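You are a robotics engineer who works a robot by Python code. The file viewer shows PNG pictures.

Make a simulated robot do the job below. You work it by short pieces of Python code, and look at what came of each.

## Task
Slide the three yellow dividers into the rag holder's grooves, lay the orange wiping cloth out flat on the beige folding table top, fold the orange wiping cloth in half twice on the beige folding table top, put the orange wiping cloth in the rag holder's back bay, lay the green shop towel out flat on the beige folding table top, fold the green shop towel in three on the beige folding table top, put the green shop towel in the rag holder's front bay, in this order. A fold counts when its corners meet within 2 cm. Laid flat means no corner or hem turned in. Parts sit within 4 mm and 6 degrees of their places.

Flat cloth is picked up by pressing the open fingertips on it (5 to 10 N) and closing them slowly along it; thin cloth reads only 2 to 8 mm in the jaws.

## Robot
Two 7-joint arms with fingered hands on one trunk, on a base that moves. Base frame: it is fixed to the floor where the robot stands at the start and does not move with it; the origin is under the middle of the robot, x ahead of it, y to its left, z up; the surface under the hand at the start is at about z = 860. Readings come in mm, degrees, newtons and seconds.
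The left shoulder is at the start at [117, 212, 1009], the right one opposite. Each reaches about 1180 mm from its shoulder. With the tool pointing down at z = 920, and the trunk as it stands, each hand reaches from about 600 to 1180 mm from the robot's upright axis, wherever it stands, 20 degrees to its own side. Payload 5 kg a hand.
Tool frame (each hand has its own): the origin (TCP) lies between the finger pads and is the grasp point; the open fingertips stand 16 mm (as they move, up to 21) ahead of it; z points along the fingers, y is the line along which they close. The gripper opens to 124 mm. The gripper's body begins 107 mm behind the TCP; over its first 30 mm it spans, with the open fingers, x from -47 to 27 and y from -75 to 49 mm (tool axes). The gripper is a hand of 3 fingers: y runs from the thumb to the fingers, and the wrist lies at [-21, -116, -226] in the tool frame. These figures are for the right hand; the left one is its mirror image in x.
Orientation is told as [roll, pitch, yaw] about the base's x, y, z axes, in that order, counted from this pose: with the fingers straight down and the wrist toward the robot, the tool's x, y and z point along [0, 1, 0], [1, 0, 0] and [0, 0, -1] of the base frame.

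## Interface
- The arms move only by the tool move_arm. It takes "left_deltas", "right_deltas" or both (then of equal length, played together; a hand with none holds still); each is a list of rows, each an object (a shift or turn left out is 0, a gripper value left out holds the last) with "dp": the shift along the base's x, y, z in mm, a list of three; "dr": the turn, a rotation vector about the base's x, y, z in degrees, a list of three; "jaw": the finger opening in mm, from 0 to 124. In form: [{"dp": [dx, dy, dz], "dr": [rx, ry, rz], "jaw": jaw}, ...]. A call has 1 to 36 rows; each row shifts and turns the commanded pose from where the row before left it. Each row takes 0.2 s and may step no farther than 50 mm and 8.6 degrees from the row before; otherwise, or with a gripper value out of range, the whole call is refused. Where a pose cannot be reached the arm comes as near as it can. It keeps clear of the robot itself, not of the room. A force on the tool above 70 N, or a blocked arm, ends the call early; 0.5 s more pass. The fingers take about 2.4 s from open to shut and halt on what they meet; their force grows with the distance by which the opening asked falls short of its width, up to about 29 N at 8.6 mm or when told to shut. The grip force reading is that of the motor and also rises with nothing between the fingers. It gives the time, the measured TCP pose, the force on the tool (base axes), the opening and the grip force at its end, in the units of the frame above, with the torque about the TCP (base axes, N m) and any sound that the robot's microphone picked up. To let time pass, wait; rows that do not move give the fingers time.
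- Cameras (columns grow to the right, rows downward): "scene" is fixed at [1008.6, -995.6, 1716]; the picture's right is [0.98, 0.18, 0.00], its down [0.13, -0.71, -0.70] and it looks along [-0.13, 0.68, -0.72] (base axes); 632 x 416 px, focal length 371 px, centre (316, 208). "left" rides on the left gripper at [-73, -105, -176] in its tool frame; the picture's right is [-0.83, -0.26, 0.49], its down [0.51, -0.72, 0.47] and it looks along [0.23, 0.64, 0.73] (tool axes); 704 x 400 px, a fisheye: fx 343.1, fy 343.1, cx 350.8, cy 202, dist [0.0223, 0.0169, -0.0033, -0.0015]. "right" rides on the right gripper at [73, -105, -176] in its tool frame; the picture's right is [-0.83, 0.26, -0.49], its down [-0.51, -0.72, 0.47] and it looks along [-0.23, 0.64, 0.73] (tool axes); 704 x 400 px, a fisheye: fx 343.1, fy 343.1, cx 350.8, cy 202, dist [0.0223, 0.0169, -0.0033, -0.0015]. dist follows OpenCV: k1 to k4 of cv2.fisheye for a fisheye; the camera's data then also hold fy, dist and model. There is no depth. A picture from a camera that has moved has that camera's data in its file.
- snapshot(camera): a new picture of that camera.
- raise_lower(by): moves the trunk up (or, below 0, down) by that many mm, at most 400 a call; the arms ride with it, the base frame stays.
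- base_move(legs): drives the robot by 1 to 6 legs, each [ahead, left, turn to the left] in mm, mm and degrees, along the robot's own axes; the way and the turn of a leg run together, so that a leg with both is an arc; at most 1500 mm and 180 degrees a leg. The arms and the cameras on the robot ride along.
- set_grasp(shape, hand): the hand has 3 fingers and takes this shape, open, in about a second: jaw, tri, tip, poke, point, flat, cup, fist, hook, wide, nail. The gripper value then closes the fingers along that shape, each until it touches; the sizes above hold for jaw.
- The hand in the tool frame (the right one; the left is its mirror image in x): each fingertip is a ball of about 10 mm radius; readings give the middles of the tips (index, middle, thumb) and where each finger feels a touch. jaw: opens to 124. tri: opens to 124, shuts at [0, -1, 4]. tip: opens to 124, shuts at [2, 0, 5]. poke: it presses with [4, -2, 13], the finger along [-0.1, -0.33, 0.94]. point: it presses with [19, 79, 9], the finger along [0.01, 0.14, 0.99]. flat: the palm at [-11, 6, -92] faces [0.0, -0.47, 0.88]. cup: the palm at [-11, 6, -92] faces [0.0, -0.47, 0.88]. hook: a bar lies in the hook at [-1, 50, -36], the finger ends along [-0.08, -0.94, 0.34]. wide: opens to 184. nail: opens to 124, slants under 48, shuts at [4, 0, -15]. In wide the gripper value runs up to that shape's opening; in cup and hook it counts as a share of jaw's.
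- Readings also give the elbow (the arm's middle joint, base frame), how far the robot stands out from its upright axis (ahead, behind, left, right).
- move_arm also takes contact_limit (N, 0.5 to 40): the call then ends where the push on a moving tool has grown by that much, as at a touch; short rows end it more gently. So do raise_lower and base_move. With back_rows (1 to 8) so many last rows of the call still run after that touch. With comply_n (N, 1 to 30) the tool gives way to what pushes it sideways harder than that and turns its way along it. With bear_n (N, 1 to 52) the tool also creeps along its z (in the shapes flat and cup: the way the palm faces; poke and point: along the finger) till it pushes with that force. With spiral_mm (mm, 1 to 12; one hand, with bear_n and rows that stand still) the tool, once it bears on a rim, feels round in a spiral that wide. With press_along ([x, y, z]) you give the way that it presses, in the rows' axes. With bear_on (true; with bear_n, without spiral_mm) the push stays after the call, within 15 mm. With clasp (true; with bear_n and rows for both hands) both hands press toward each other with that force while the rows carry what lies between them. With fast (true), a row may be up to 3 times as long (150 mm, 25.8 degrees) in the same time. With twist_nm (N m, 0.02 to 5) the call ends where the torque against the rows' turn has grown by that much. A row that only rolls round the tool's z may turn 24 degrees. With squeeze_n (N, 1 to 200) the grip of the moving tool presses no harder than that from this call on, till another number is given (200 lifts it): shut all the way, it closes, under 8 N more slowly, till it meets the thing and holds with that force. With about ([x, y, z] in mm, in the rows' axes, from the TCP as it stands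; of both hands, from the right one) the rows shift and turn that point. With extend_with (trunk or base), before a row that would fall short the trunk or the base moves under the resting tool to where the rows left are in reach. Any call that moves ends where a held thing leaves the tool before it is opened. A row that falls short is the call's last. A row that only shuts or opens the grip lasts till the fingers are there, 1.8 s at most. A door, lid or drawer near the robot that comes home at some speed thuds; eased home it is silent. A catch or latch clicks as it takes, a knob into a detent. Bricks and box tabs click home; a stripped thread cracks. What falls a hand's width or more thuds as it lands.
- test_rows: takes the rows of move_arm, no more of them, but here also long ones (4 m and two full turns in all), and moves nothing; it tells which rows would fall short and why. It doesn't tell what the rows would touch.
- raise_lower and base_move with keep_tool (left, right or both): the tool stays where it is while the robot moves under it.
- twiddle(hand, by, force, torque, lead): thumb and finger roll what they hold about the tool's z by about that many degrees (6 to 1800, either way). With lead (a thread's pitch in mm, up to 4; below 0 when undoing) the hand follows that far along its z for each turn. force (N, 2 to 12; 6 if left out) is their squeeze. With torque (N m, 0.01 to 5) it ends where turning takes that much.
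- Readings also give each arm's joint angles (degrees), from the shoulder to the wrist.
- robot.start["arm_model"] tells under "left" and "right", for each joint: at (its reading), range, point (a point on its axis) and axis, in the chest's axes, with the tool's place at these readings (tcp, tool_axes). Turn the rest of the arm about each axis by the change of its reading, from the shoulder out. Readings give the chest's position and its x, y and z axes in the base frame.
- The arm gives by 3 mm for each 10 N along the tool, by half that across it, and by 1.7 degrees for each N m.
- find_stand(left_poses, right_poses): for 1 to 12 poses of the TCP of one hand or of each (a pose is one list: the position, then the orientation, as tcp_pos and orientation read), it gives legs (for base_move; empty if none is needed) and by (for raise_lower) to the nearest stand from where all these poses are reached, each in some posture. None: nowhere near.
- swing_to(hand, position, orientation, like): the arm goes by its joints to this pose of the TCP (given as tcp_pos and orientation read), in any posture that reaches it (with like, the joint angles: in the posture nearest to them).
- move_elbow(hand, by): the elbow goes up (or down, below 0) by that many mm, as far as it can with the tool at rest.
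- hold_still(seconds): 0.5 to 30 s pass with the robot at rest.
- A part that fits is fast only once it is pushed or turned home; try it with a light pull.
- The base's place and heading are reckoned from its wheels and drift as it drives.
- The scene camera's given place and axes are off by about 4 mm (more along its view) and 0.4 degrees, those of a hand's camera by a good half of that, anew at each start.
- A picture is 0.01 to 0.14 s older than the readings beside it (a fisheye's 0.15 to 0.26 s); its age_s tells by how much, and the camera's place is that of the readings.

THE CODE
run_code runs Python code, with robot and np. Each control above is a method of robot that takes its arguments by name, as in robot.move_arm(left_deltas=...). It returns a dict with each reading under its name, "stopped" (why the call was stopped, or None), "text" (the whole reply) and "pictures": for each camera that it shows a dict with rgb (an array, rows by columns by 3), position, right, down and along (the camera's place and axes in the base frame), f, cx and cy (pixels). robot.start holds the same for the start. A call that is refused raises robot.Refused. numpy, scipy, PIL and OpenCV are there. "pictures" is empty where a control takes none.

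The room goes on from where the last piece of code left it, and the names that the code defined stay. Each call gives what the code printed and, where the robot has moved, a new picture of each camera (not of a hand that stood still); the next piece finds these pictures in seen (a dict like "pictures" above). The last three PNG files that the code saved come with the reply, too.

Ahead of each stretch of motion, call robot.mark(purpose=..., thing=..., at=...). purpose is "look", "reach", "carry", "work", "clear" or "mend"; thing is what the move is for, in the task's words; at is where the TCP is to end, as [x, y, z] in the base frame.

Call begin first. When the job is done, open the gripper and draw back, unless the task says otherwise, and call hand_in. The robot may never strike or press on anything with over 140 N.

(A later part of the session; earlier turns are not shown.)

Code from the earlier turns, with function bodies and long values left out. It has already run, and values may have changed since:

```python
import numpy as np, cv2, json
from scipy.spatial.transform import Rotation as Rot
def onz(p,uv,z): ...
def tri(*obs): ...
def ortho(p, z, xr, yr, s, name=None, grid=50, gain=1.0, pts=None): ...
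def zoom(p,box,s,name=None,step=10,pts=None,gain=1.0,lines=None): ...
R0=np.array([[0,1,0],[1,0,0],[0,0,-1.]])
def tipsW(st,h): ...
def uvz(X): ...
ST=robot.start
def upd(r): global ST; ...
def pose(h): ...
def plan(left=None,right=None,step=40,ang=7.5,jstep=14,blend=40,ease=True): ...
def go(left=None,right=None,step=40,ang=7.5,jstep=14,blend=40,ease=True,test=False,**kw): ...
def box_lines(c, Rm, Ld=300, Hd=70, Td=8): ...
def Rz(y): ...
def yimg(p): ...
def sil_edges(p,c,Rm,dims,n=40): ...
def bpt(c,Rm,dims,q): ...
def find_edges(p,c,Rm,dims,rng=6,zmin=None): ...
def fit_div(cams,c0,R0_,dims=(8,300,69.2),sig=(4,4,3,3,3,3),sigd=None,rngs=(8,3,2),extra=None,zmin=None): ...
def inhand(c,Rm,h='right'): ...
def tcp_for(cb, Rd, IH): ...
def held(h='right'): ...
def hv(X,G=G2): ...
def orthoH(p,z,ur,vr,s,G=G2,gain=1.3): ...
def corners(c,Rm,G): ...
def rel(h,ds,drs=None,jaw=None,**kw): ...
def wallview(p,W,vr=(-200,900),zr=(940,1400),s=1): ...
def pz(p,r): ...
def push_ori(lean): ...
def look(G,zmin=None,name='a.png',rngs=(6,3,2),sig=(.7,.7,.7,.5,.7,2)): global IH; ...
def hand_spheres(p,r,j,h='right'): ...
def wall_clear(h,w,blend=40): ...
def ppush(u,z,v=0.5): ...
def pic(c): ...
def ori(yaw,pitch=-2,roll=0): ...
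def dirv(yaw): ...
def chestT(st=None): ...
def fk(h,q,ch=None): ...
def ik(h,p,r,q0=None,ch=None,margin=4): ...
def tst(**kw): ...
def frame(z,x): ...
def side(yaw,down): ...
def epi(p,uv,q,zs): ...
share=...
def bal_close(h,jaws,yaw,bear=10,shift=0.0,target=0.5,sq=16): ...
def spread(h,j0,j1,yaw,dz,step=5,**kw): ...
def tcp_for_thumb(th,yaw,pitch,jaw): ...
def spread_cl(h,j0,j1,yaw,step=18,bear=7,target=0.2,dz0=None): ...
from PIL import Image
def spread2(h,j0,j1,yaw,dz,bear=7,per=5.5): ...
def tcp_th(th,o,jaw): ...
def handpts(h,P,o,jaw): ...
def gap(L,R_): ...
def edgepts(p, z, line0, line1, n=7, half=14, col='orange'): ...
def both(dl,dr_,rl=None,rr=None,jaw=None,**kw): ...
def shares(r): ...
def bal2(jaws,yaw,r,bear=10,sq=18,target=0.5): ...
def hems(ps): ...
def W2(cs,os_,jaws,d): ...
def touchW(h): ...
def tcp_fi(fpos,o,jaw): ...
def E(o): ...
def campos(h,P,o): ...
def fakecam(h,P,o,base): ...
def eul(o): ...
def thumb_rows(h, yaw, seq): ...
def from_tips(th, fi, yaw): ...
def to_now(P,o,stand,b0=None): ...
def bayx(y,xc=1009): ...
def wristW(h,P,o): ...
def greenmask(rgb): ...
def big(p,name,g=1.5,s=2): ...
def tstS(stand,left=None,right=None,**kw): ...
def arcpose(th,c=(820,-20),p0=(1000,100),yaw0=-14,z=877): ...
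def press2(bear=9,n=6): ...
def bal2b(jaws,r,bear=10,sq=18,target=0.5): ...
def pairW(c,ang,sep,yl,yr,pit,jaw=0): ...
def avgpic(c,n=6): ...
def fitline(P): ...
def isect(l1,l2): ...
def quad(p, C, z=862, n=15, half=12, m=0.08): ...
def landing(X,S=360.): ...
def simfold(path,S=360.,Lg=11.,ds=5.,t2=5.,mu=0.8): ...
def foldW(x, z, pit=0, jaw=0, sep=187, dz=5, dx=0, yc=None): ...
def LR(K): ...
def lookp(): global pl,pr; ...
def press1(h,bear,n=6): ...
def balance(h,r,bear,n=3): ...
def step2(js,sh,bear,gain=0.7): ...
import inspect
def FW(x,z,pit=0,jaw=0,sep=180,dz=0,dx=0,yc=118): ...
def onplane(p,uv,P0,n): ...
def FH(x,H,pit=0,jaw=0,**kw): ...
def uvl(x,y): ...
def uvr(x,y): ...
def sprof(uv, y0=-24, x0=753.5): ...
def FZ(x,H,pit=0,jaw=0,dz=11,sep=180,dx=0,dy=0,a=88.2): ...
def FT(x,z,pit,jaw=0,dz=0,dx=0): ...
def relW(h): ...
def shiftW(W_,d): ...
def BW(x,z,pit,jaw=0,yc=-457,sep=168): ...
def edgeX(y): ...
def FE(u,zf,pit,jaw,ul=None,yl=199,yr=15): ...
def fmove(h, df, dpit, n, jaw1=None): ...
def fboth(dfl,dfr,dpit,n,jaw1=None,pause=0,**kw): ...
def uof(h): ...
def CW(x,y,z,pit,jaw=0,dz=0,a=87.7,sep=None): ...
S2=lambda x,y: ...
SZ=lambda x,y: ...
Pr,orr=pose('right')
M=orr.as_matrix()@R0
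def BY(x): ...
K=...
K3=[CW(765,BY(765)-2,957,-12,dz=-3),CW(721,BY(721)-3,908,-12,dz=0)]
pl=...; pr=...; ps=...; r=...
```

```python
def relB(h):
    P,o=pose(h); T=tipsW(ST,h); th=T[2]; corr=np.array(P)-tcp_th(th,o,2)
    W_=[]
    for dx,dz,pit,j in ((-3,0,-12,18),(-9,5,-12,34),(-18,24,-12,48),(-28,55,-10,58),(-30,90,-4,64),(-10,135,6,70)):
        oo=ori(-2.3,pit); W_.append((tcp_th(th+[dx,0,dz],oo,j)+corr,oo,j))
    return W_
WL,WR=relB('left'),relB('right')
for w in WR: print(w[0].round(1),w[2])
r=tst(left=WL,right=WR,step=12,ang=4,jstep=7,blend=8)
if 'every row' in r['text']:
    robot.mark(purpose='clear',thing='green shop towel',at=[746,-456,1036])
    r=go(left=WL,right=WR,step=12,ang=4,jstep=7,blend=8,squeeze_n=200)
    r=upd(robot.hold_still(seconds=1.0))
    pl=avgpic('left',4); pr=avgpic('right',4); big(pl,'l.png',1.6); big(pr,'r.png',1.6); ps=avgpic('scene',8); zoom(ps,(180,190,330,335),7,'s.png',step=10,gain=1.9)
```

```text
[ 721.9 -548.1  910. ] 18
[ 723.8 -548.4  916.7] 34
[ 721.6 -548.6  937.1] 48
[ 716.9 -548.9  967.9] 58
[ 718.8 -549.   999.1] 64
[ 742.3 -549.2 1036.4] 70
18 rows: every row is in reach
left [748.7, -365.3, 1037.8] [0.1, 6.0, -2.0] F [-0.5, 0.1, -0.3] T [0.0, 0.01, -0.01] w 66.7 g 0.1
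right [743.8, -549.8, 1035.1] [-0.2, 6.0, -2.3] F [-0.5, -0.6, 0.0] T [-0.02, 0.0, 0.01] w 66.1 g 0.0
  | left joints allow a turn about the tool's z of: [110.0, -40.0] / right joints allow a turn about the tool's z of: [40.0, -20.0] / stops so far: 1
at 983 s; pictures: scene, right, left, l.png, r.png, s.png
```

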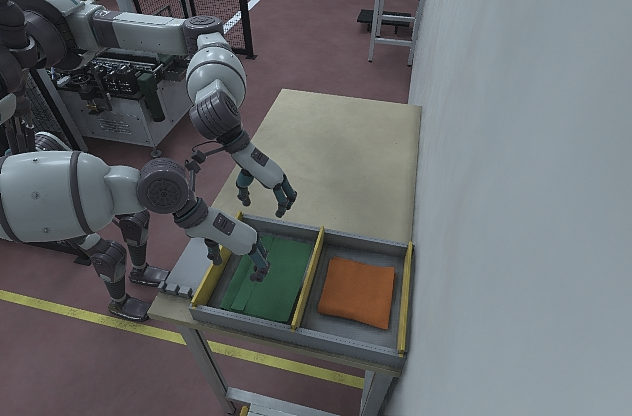

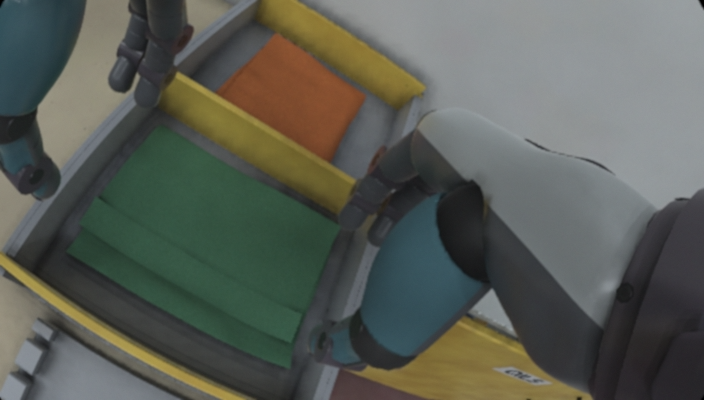

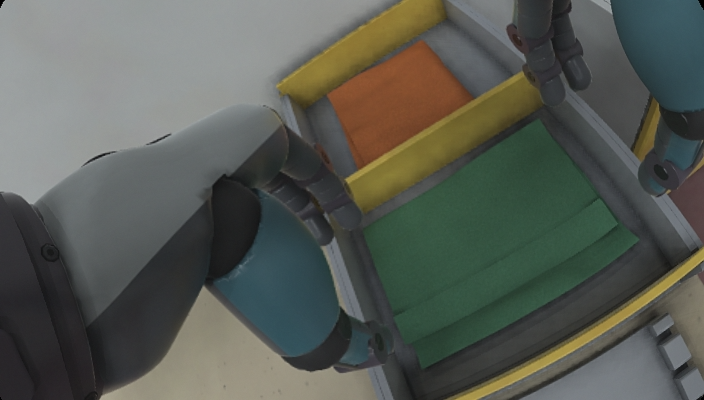

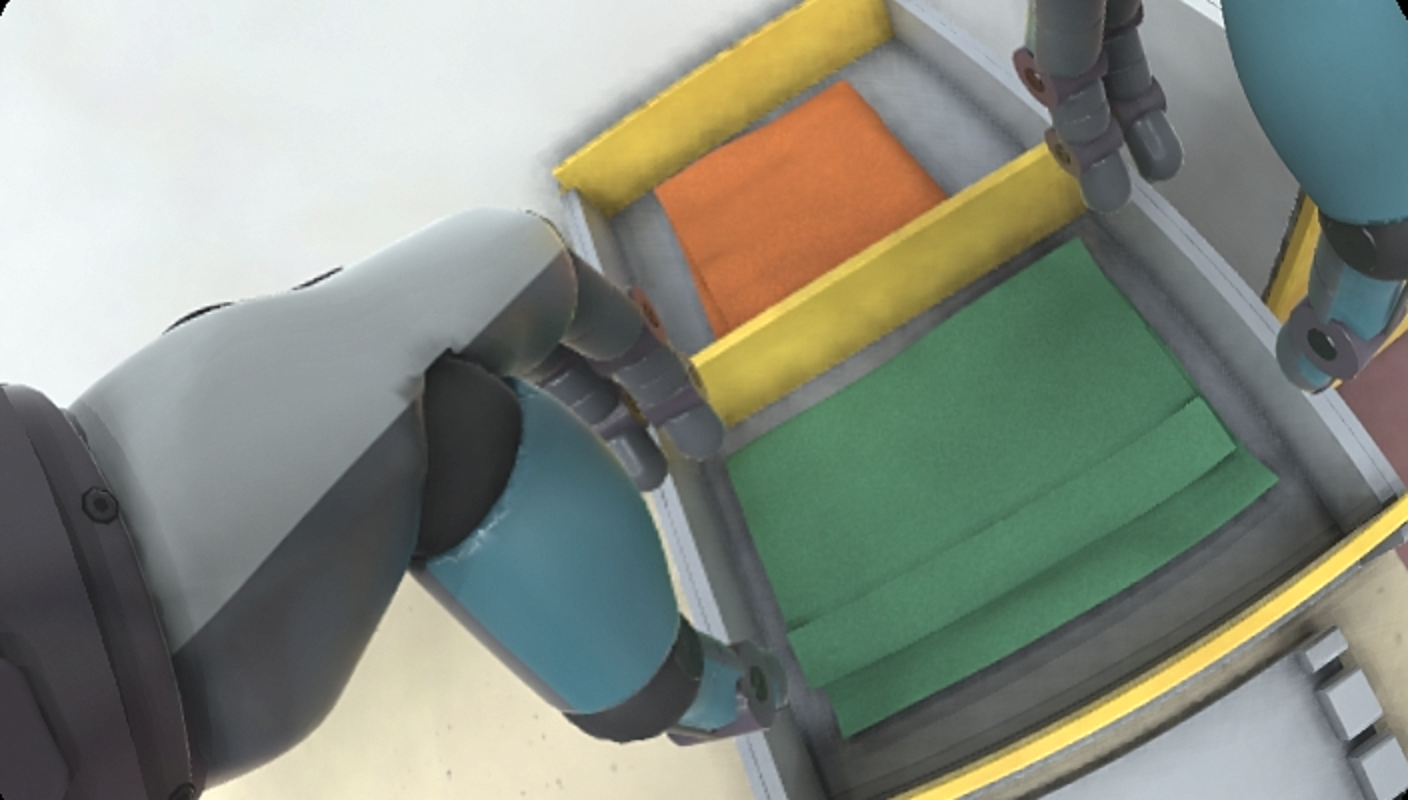

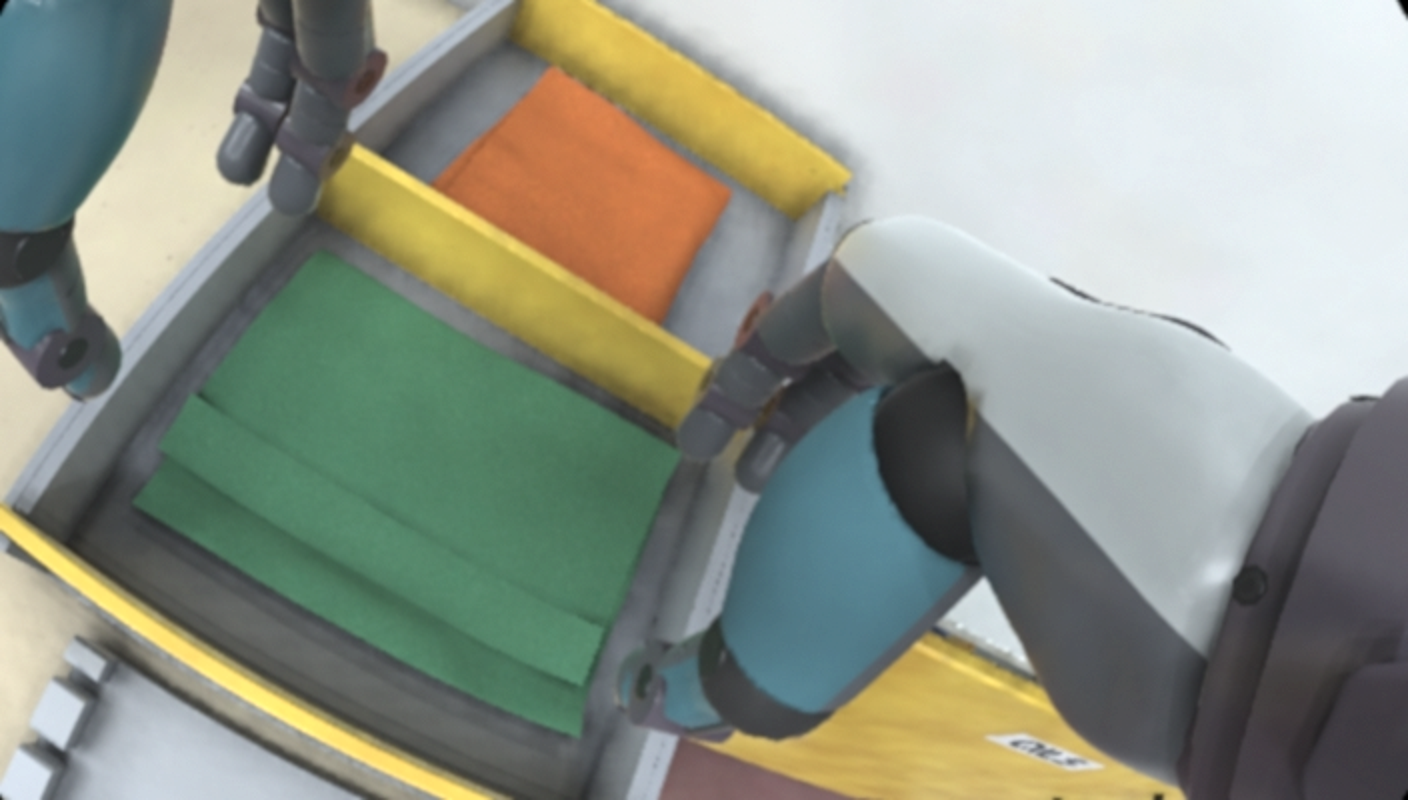

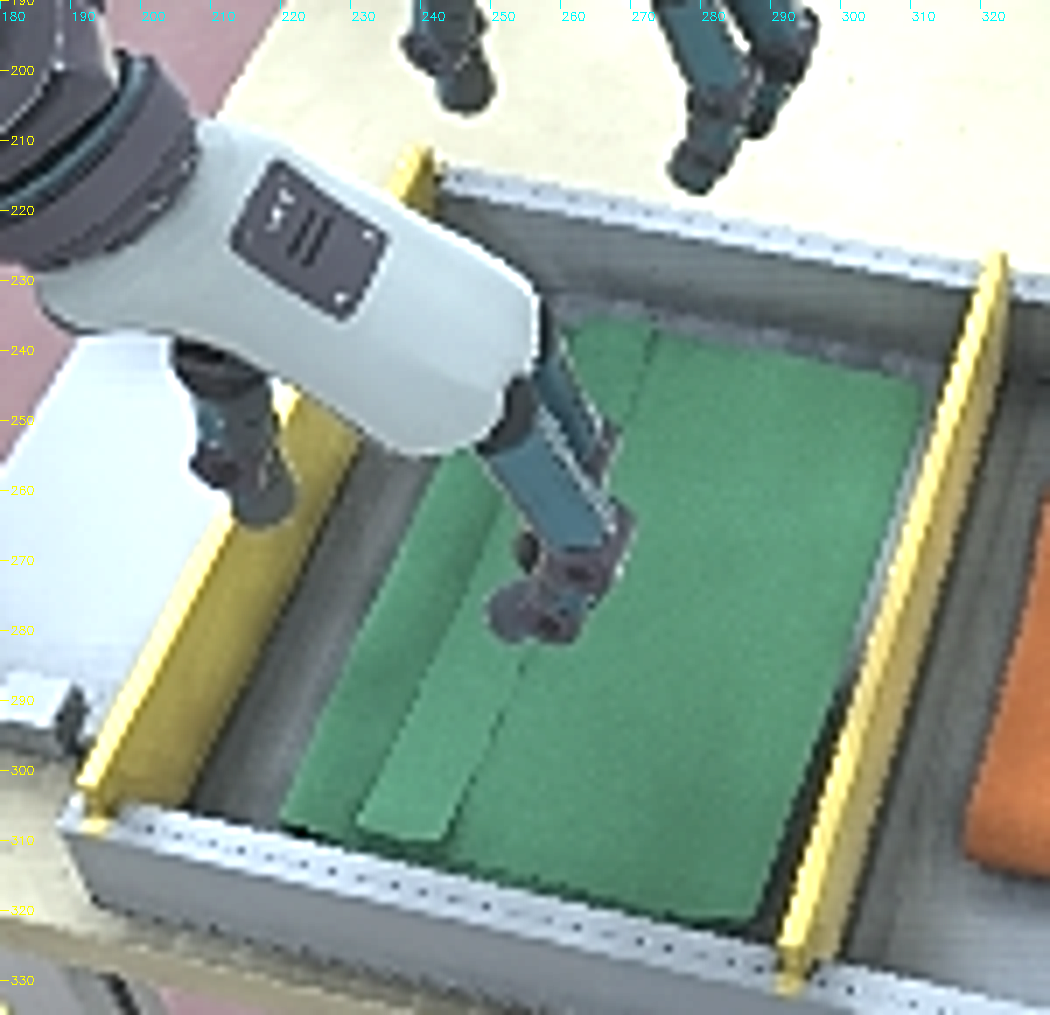

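```python
SZ=lambda x,y:(180+x/7,190+y/7)
print('hem R',tri((ps,SZ(443,841)),(pl,S2(1198,397)),(pr,S2(602,626))))
print('flap fold R',tri((ps,SZ(357,822)),(pl,S2(1237,450)),(pr,S2(584,686))))
print('near fold R',tri((ps,SZ(279,822)),(pl,S2(1278,481)),(pr,S2(581,737))))
print('hem L',tri((ps,SZ(655,320)),(pl,S2(786,632)),(pr,S2(198,393))))
print('flap fold L',onz(pr,S2(159,449),885).round(1),'near fold L',onz(pr,S2(133,502),873).round(1),onz(pl,S2(844,738),873).round(1))
print('far R',tri((ps,SZ(750,917)),(pl,S2(1078,237)),(pr,S2(681,456))))
print('far L',tri((ps,SZ(923,381)),(pl,S2(726,461)),(pr,S2(319,251))))
for uv in ((300,465),(400,520),(500,580)): print('hem',onz(pr,S2(*uv),880).round(1))
ortho(pl,880,(630,900),(-620,-300),3,'l.png',grid=50,gain=1.8); ortho(pr,880,(630,900),(-620,-300),3,'r.png',grid=50,gain=1.8)
ps=avgpic('scene',16); zoom(ps,(212,285,302,330),14,'s.png',step=5,gain=2.2)
```

```text
hem R (array([ 745.3, -575.2,  879.2]), [0.1, 0.3, 0.5])
flap fold R (array([ 712.4, -575. ,  880.1]), [0.4, 1.0, 1.2])
near fold R (array([ 687.1, -581.5,  883.4]), [0.1, 0.9, 1.1])
hem L (array([ 755. , -332.2,  878.5]), [0.5, 0.5, 1.6])
flap fold L [ 718.5 -336.   885. ] near fold L [ 691.2 -334.4  873. ] [ 691.7 -335.8  873. ]
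far R (array([ 858.7, -584.1,  881.6]), [0.0, 0.7, 0.7])
far L (array([ 868.9, -335.6,  868.4]), [0.7, 1.2, 0.9])
hem [ 749.3 -400.9  880. ]
hem [ 749.3 -458.3  880. ]
hem [ 744.9 -516.3  880. ]
at 983 s; pictures: l.png, r.png, s.png
```

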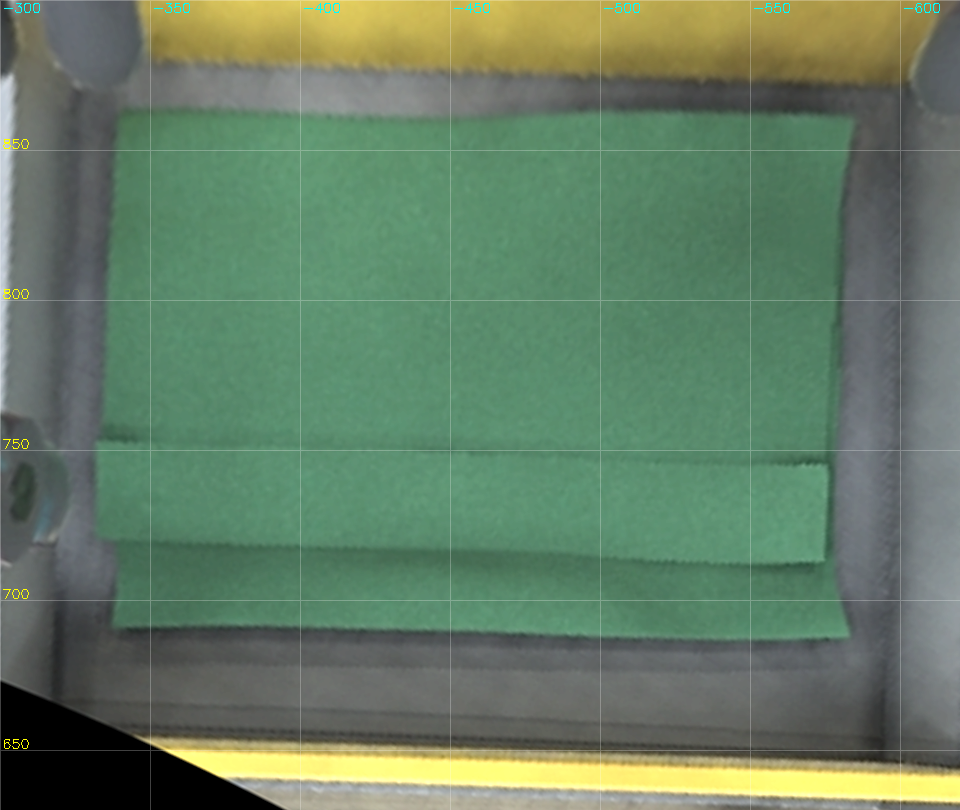

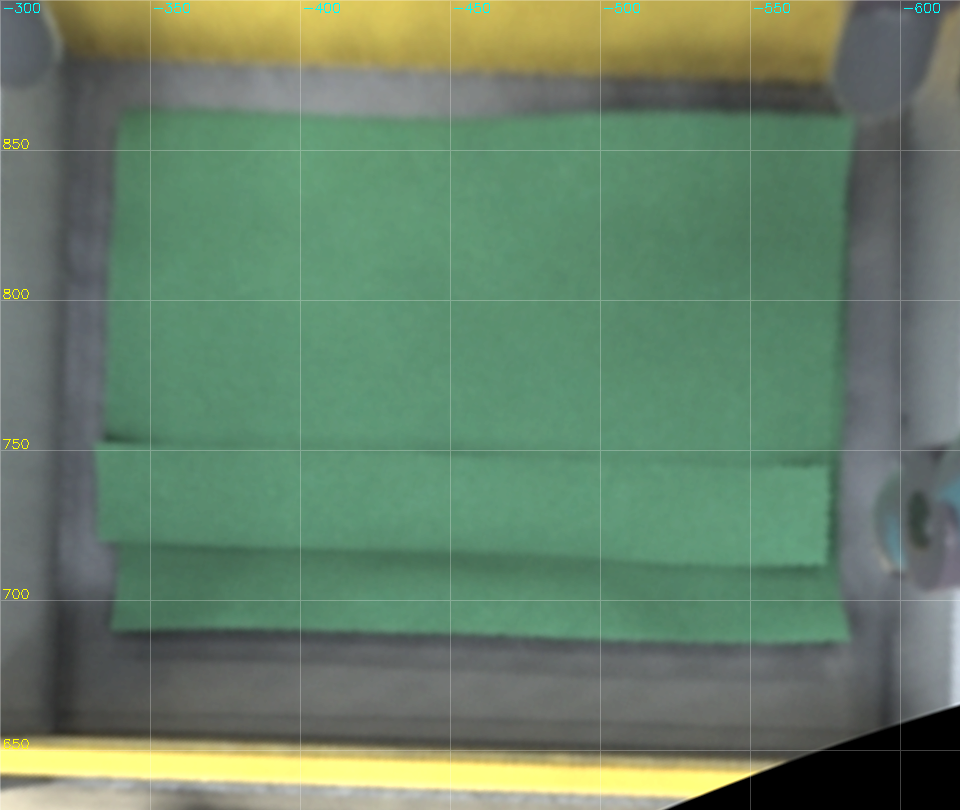

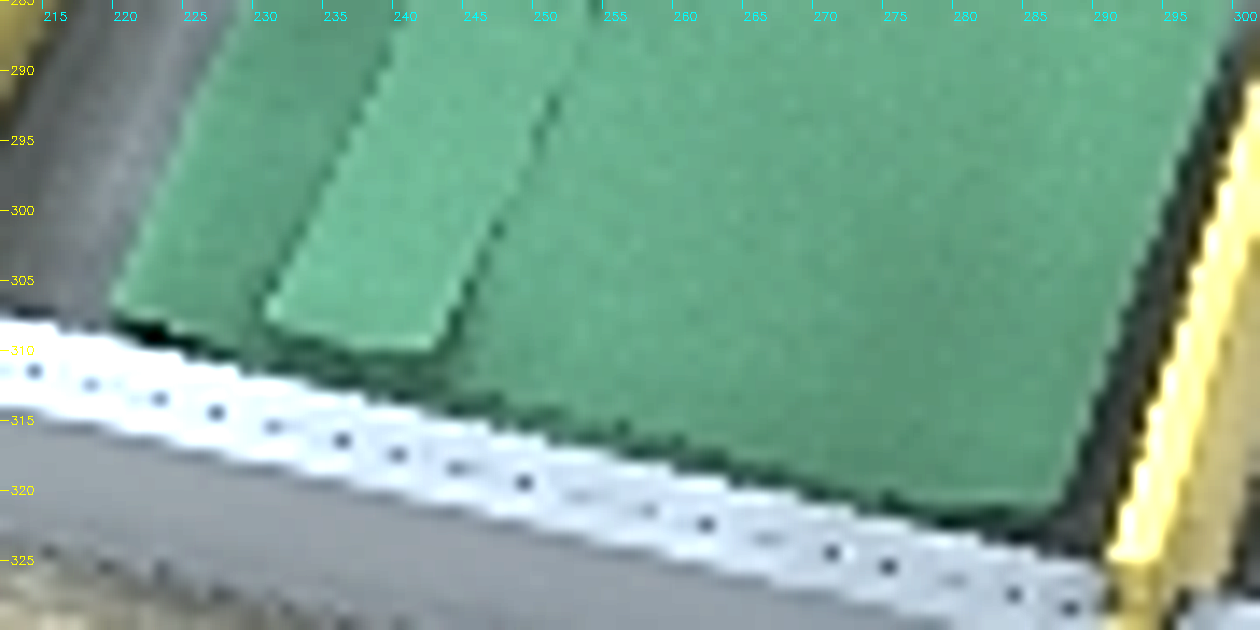

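```python
pl=avgpic('left',16); pr=avgpic('right',16); ps=avgpic('scene',40)
def enh(p,box,s,lo=None,hi=None):
    a=p['rgb'][box[1]:box[3],box[0]:box[2],1].astype(float)
    lo=np.percentile(a,1) if lo is None else lo; hi=np.percentile(a,97) if hi is None else hi
    a=np.clip((a-lo)/(hi-lo),0,1)*255
    return np.array(Image.fromarray(a.astype(np.uint8)).resize((a.shape[1]*s,a.shape[0]*s),Image.BICUBIC))
Image.fromarray(np.hstack([enh(pl,(560,175,650,265),7),enh(pl,(380,285,470,375),7)])).save('l.png')
Image.fromarray(np.hstack([enh(pr,(55,175,145,265),7),enh(pr,(230,285,320,375),7)])).save('r.png')
Image.fromarray(enh(ps,(216,294,262,320),28,lo=10,hi=110)).save('s.png')
```

```text
at 983 s; pictures: l.png, r.png, s.png
```

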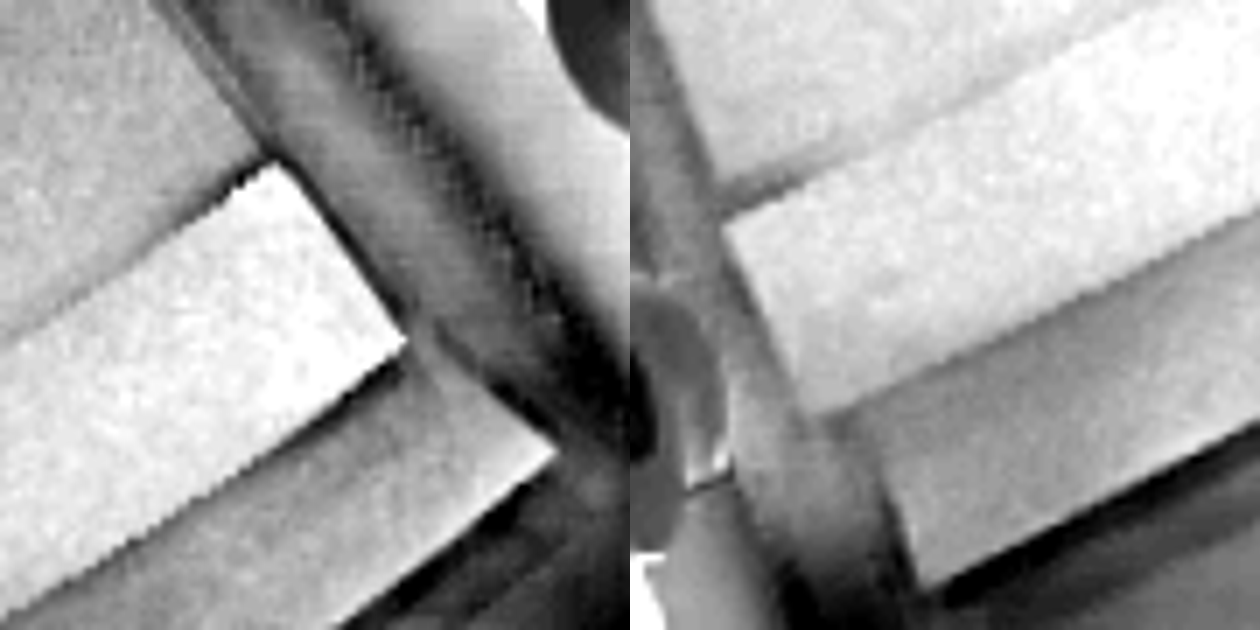

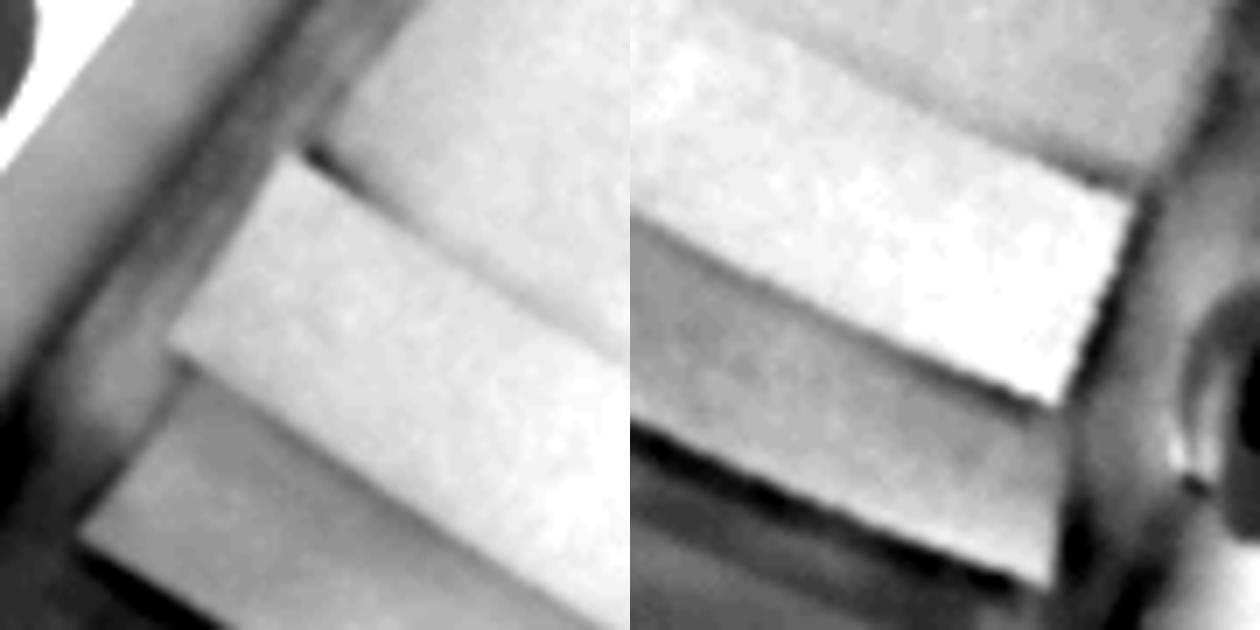

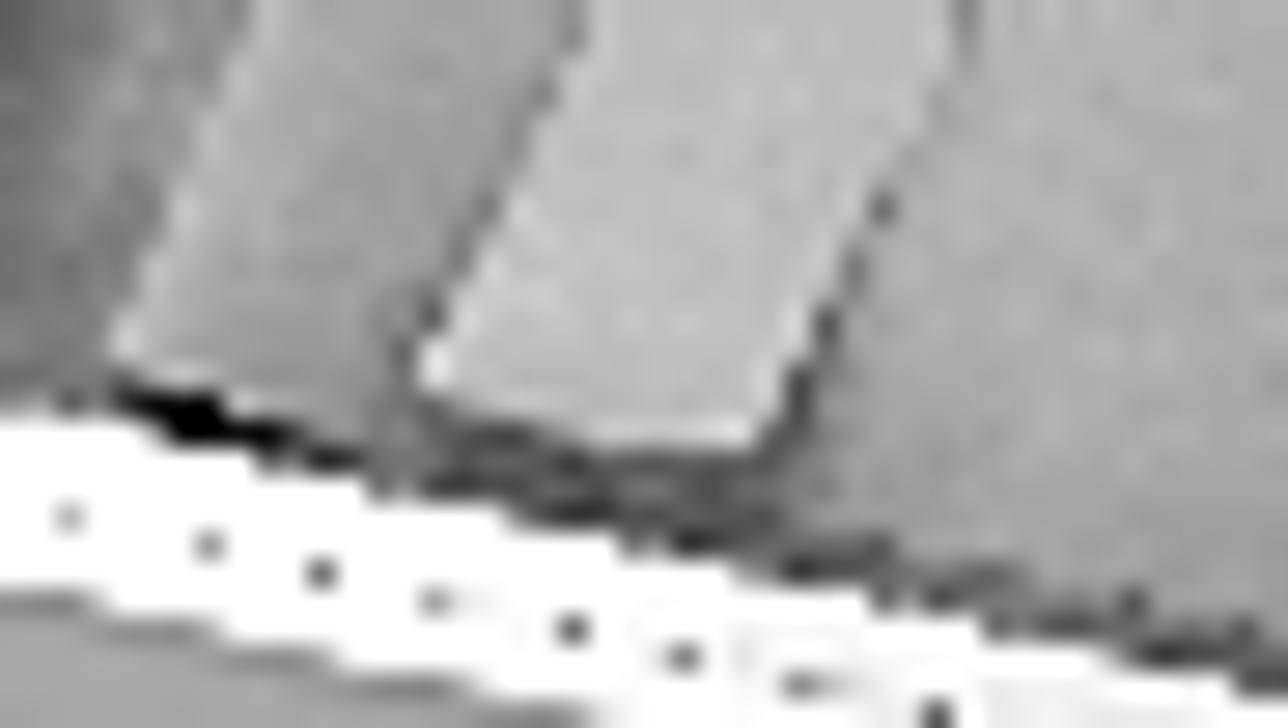

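```python
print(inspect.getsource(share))
def TP(xl,xr,z,pit,jaw,yl=-364,yr=-548):
    o=ori(-2.3,pit); return (tcp_th([xl,yl,z],o,jaw),o,jaw),(tcp_th([xr,yr,z],o,jaw),o,jaw)
K=[TP(731,724,925,0,60)]
r=tst(**LR(K),step=20,blend=8)
if 'every row' in r['text']:
    robot.mark(purpose='mend',thing='green shop towel',at=[768,-457,884])
    r=go(**LR(K),step=20,blend=8)
    r=upd(robot.hold_still(seconds=0.5))
    pl=avgpic('left',10); pr=avgpic('right',10)
    zoom(pl,(360,120,704,400),3.6,'l.png',step=0,gain=2.2); zoom(pr,(0,120,344,400),3.6,'r.png',step=0,gain=2.2)
    print(tipsW(ST,'left').round(1),tipsW(ST,'right').round(1))
```

```text
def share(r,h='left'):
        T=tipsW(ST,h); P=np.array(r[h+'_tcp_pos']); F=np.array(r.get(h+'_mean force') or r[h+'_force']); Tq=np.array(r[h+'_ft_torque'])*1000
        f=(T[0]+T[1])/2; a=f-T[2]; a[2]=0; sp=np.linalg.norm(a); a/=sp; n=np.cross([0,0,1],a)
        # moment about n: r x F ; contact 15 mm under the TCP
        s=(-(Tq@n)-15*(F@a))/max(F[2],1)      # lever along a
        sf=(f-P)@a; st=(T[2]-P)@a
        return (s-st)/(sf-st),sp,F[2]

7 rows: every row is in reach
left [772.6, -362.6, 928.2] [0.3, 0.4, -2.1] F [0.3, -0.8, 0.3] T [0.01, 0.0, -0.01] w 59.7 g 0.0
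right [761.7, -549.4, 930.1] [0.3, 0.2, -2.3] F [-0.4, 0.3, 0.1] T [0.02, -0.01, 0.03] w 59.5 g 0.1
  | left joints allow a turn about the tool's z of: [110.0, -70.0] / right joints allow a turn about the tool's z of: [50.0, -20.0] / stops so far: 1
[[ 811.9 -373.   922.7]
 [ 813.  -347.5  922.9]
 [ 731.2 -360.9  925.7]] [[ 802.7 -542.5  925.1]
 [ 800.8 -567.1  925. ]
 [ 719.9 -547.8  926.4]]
at 986 s; pictures: scene, right, left, l.png, r.png
```

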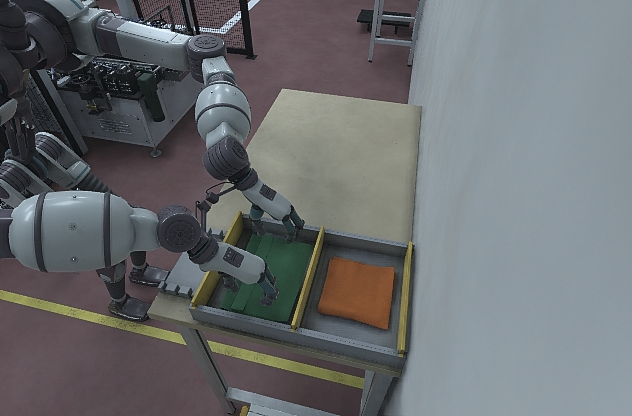

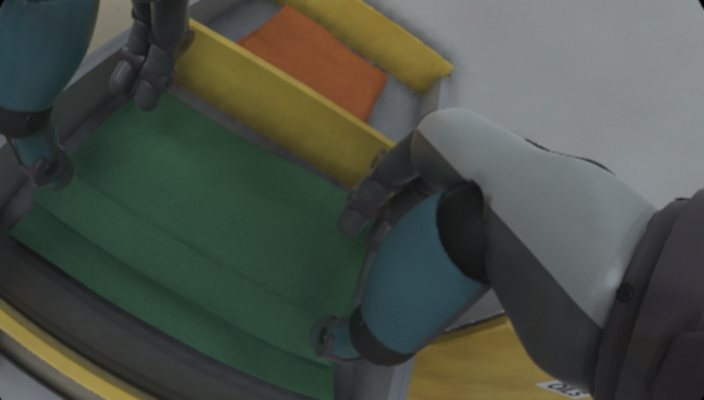

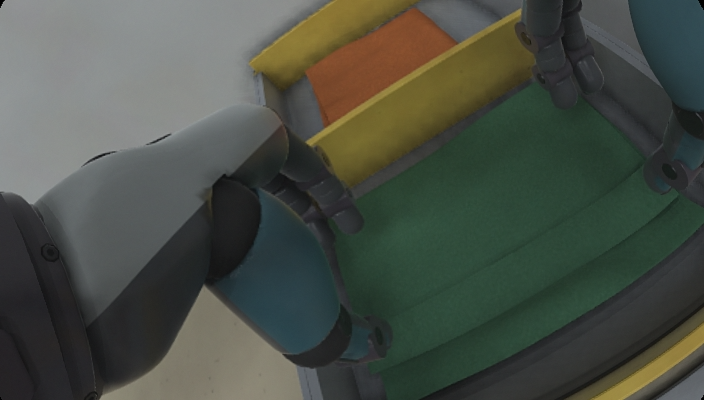

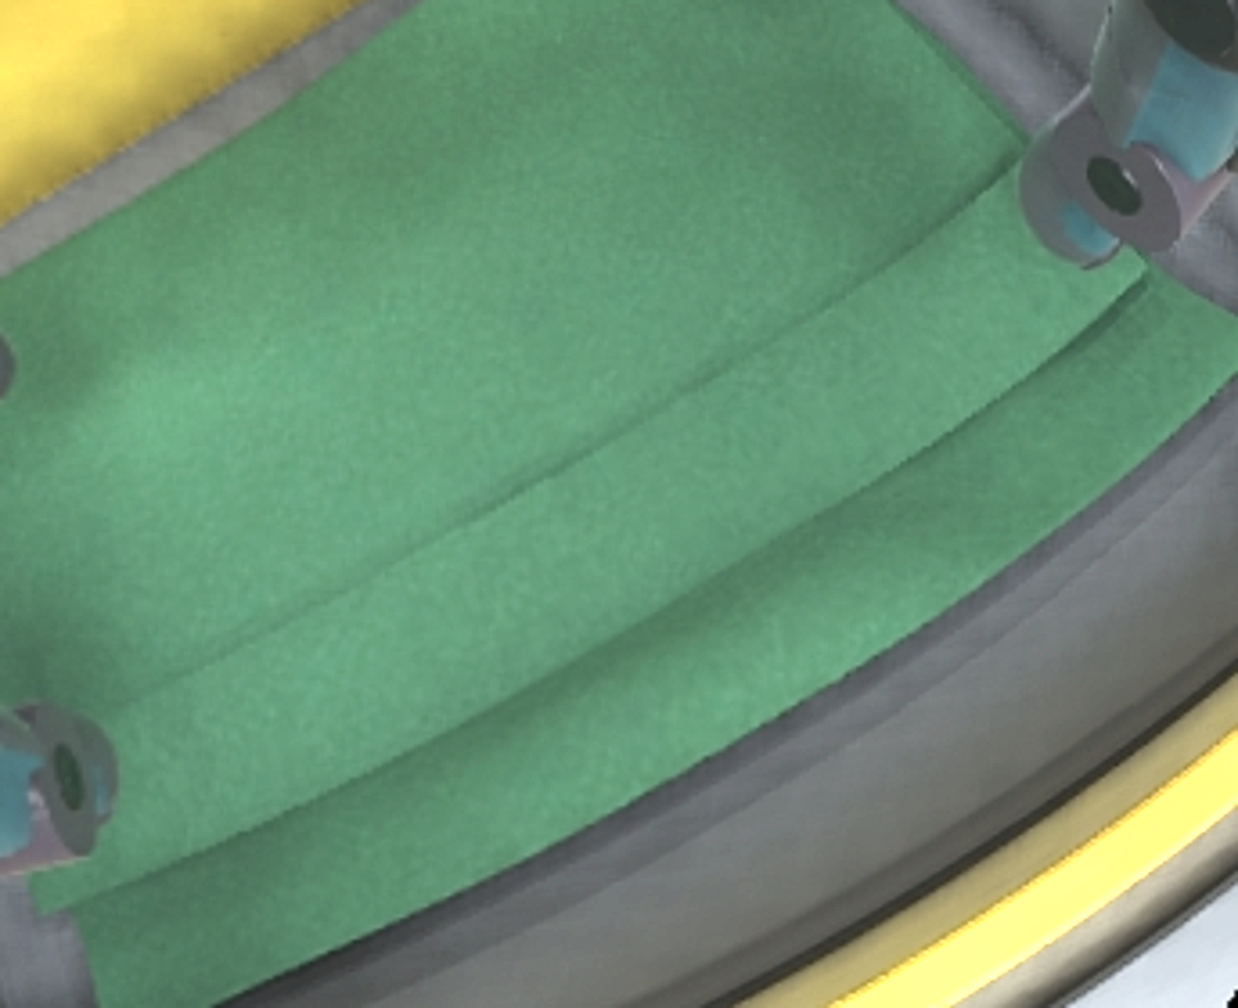

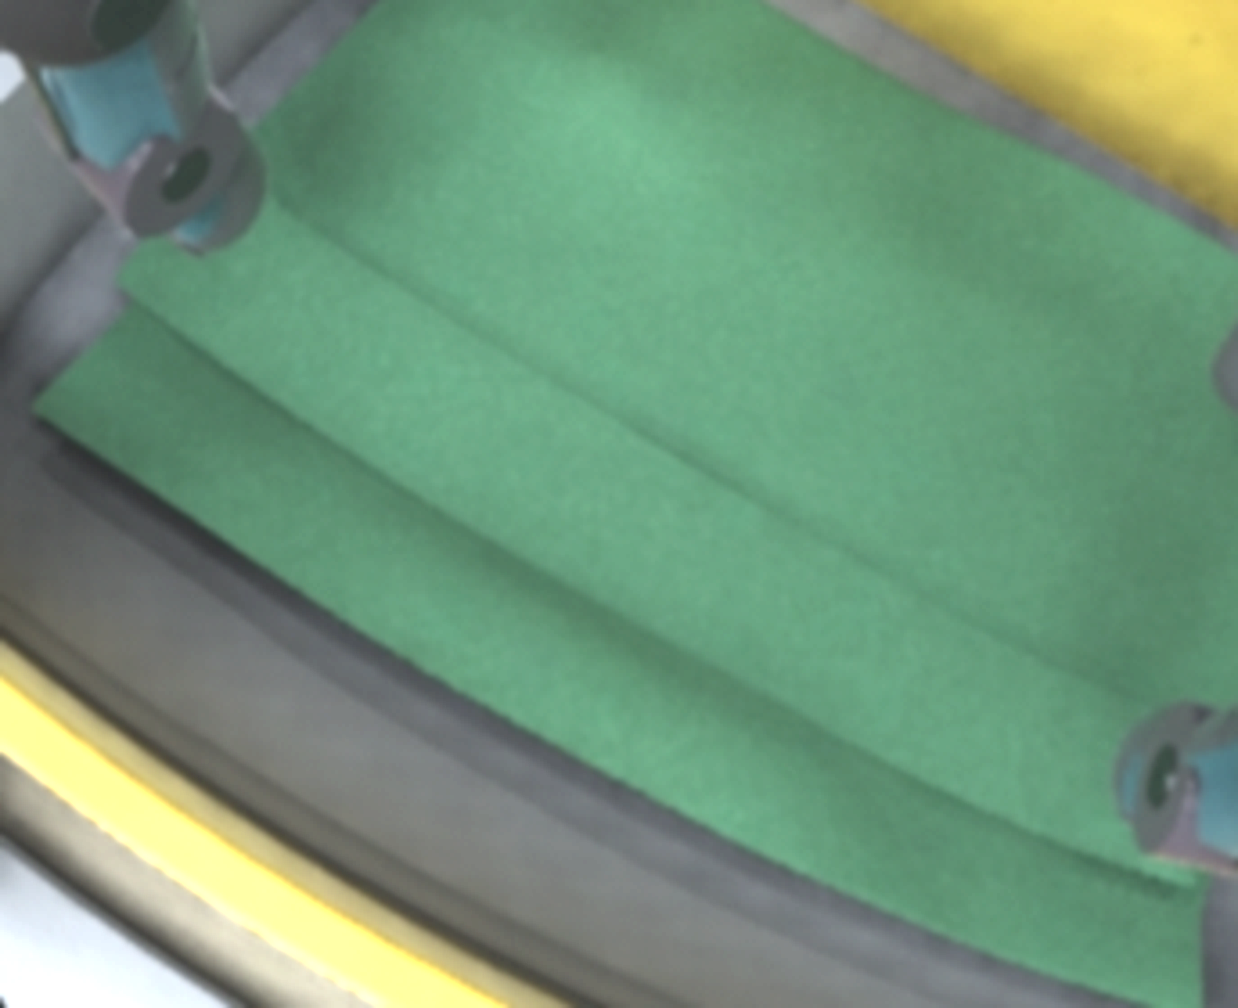

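```python
K=[TP(731,724,884,0,60,yl=-365,yr=-547)]
r=go(**LR(K),step=14,blend=8,quiet=True)
r=both([[0,0,-0.8]]*3+[[0,0,0]]*3,[[0,0,-0.8]]*3+[[0,0,0]]*3,bear_n=8,quiet=True)
sh=shares(r)
print(tipsW(ST,'left').round(1),tipsW(ST,'right').round(1))
lookp()
```

```text
left w 59.4 g 0.0 share 0.21 F 8.8 pitch 0.0 mid [ 770.3 -368.2  882.6] z [882.  882.1 883.1]
  right w 60.0 g 0.0 share 0.36 F 8.4 pitch 0.0 mid [ 764.2 -548.6  883.4] z [882.4 882.1 884.5]
[[ 809.7 -380.8  882. ]
 [ 811.1 -355.3  882.1]
 [ 730.2 -368.4  883.1]] [[ 805.6 -540.4  882.4]
 [ 804.6 -564.   882.1]
 [ 723.3 -545.1  884.5]]
at 989 s; pictures: scene, right, left, a.png
```

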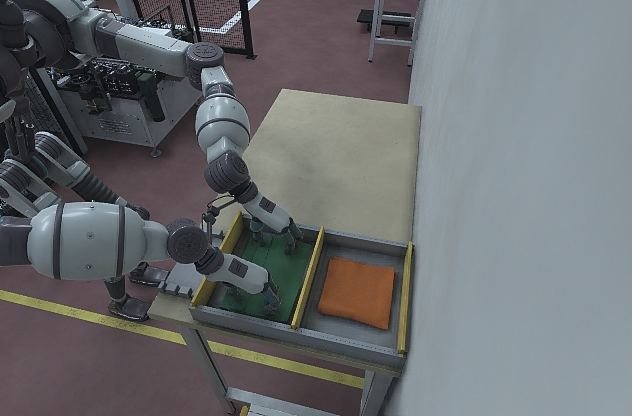

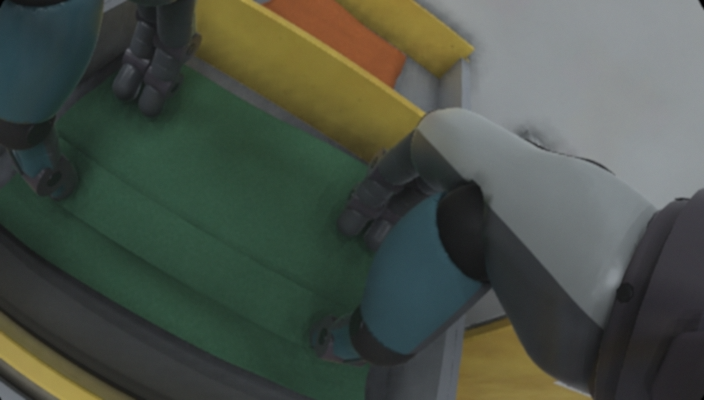

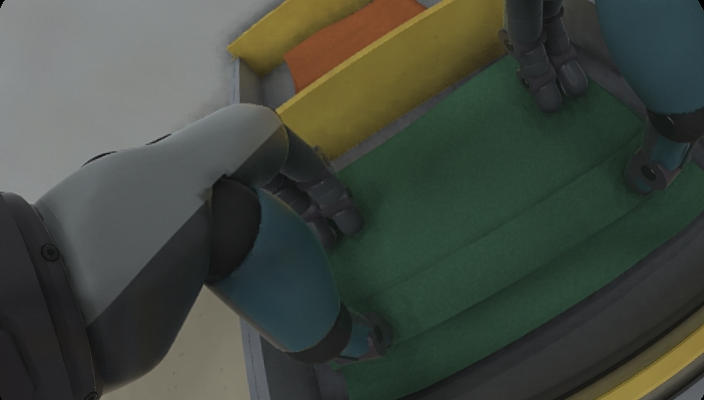

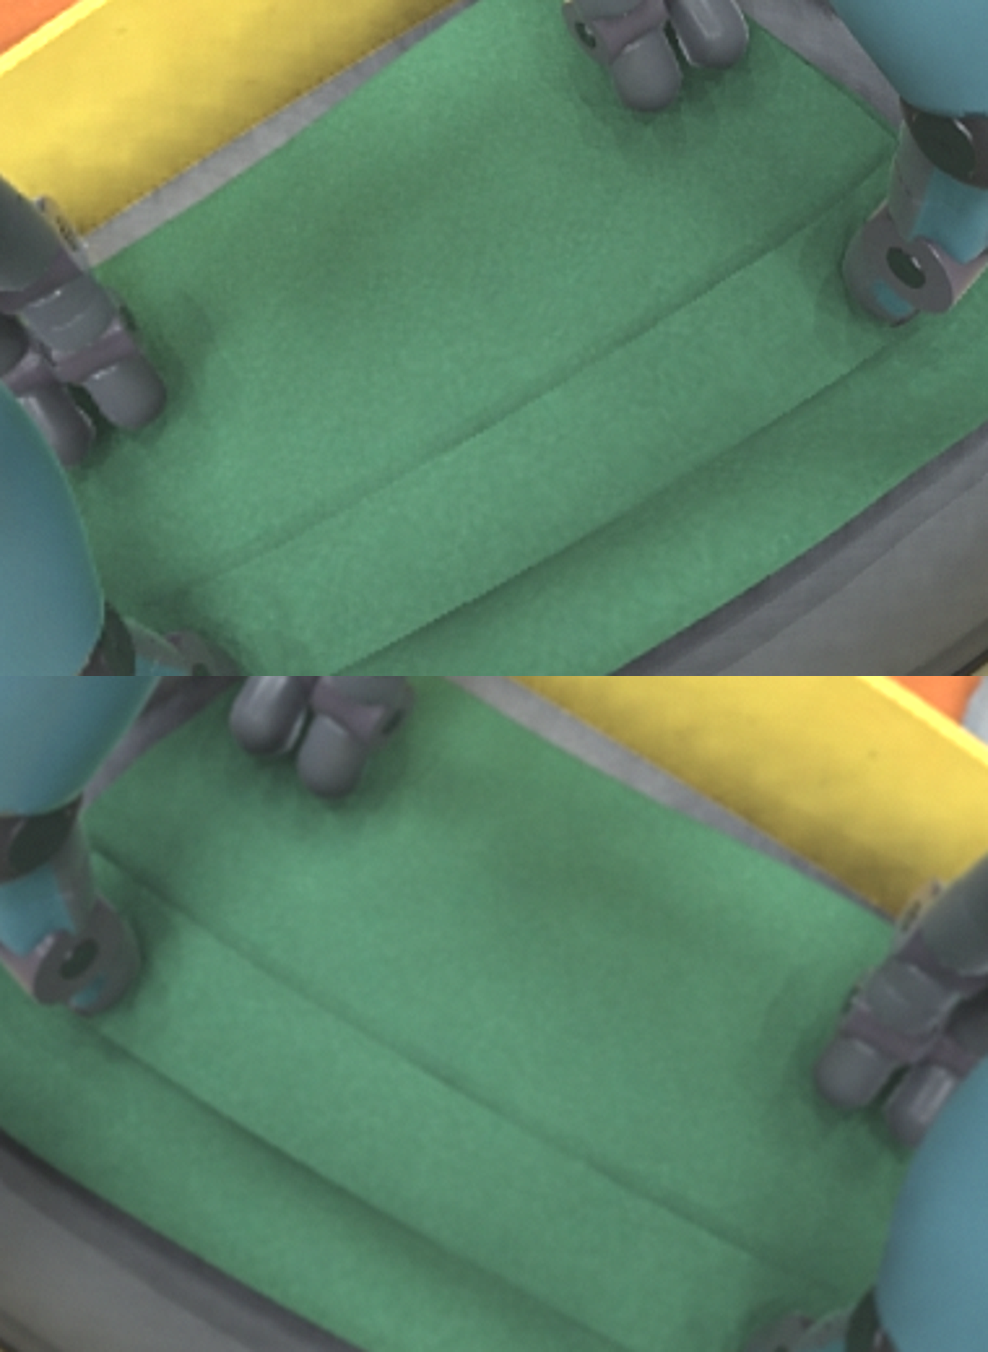

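```python
ax=Rot.from_euler('z',-2.3,degrees=True).apply([0,1,0]); Z=[0,0,0]
r=both([Z]*3,[Z]*3,[ax*0.8,Z,Z],[ax*0.55,Z,Z],bear_n=8,quiet=True); sh=shares(r)
if min(sh[h][0] for h in sh)>0.5:
    r=fboth([0,0,0],[0,0,0],0,4,jaw1=77,pause=2,bear_n=8,quiet=True); sh=shares(r)
    print(tipsW(ST,'left').round(1),tipsW(ST,'right').round(1))
    r=upd(robot.hold_still(seconds=0.5))
pl=avgpic('left',6); pr=avgpic('right',6)
zoom(pl,(360,120,704,400),3.4,'l.png',step=0,gain=2.2); zoom(pr,(0,120,344,400),3.4,'r.png',step=0,gain=2.2)
```

```text
left w 60.0 g 0.1 share 0.54 F 7.2 pitch 0.1 mid [ 769.2 -368.1  882.3] z [881.7 881.7 882.8]
  right w 60.0 g 0.1 share 0.55 F 7.7 pitch 0.1 mid [ 764.1 -548.5  883.6] z [882.5 882.6 884.7]
  left w 78.6 g 0.2 share 1.07 F 6.7 pitch -0.5 mid [ 760.4 -367.   881.3] z [881.  881.8 881.3]
  right w 78.0 g 0.0 share 1.00 F 6.0 pitch -0.3 mid [ 755.5 -547.8  882.3] z [881.6 881.9 882.8]
[[ 808.2 -378.6  881. ]
 [ 811.1 -355.4  881.8]
 [ 711.2 -366.9  881.3]] [[ 803.7 -539.3  881.6]
 [ 805.7 -564.1  881.9]
 [ 706.4 -543.8  882.8]]
at 992 s; pictures: scene, right, left, l.png, r.png
```

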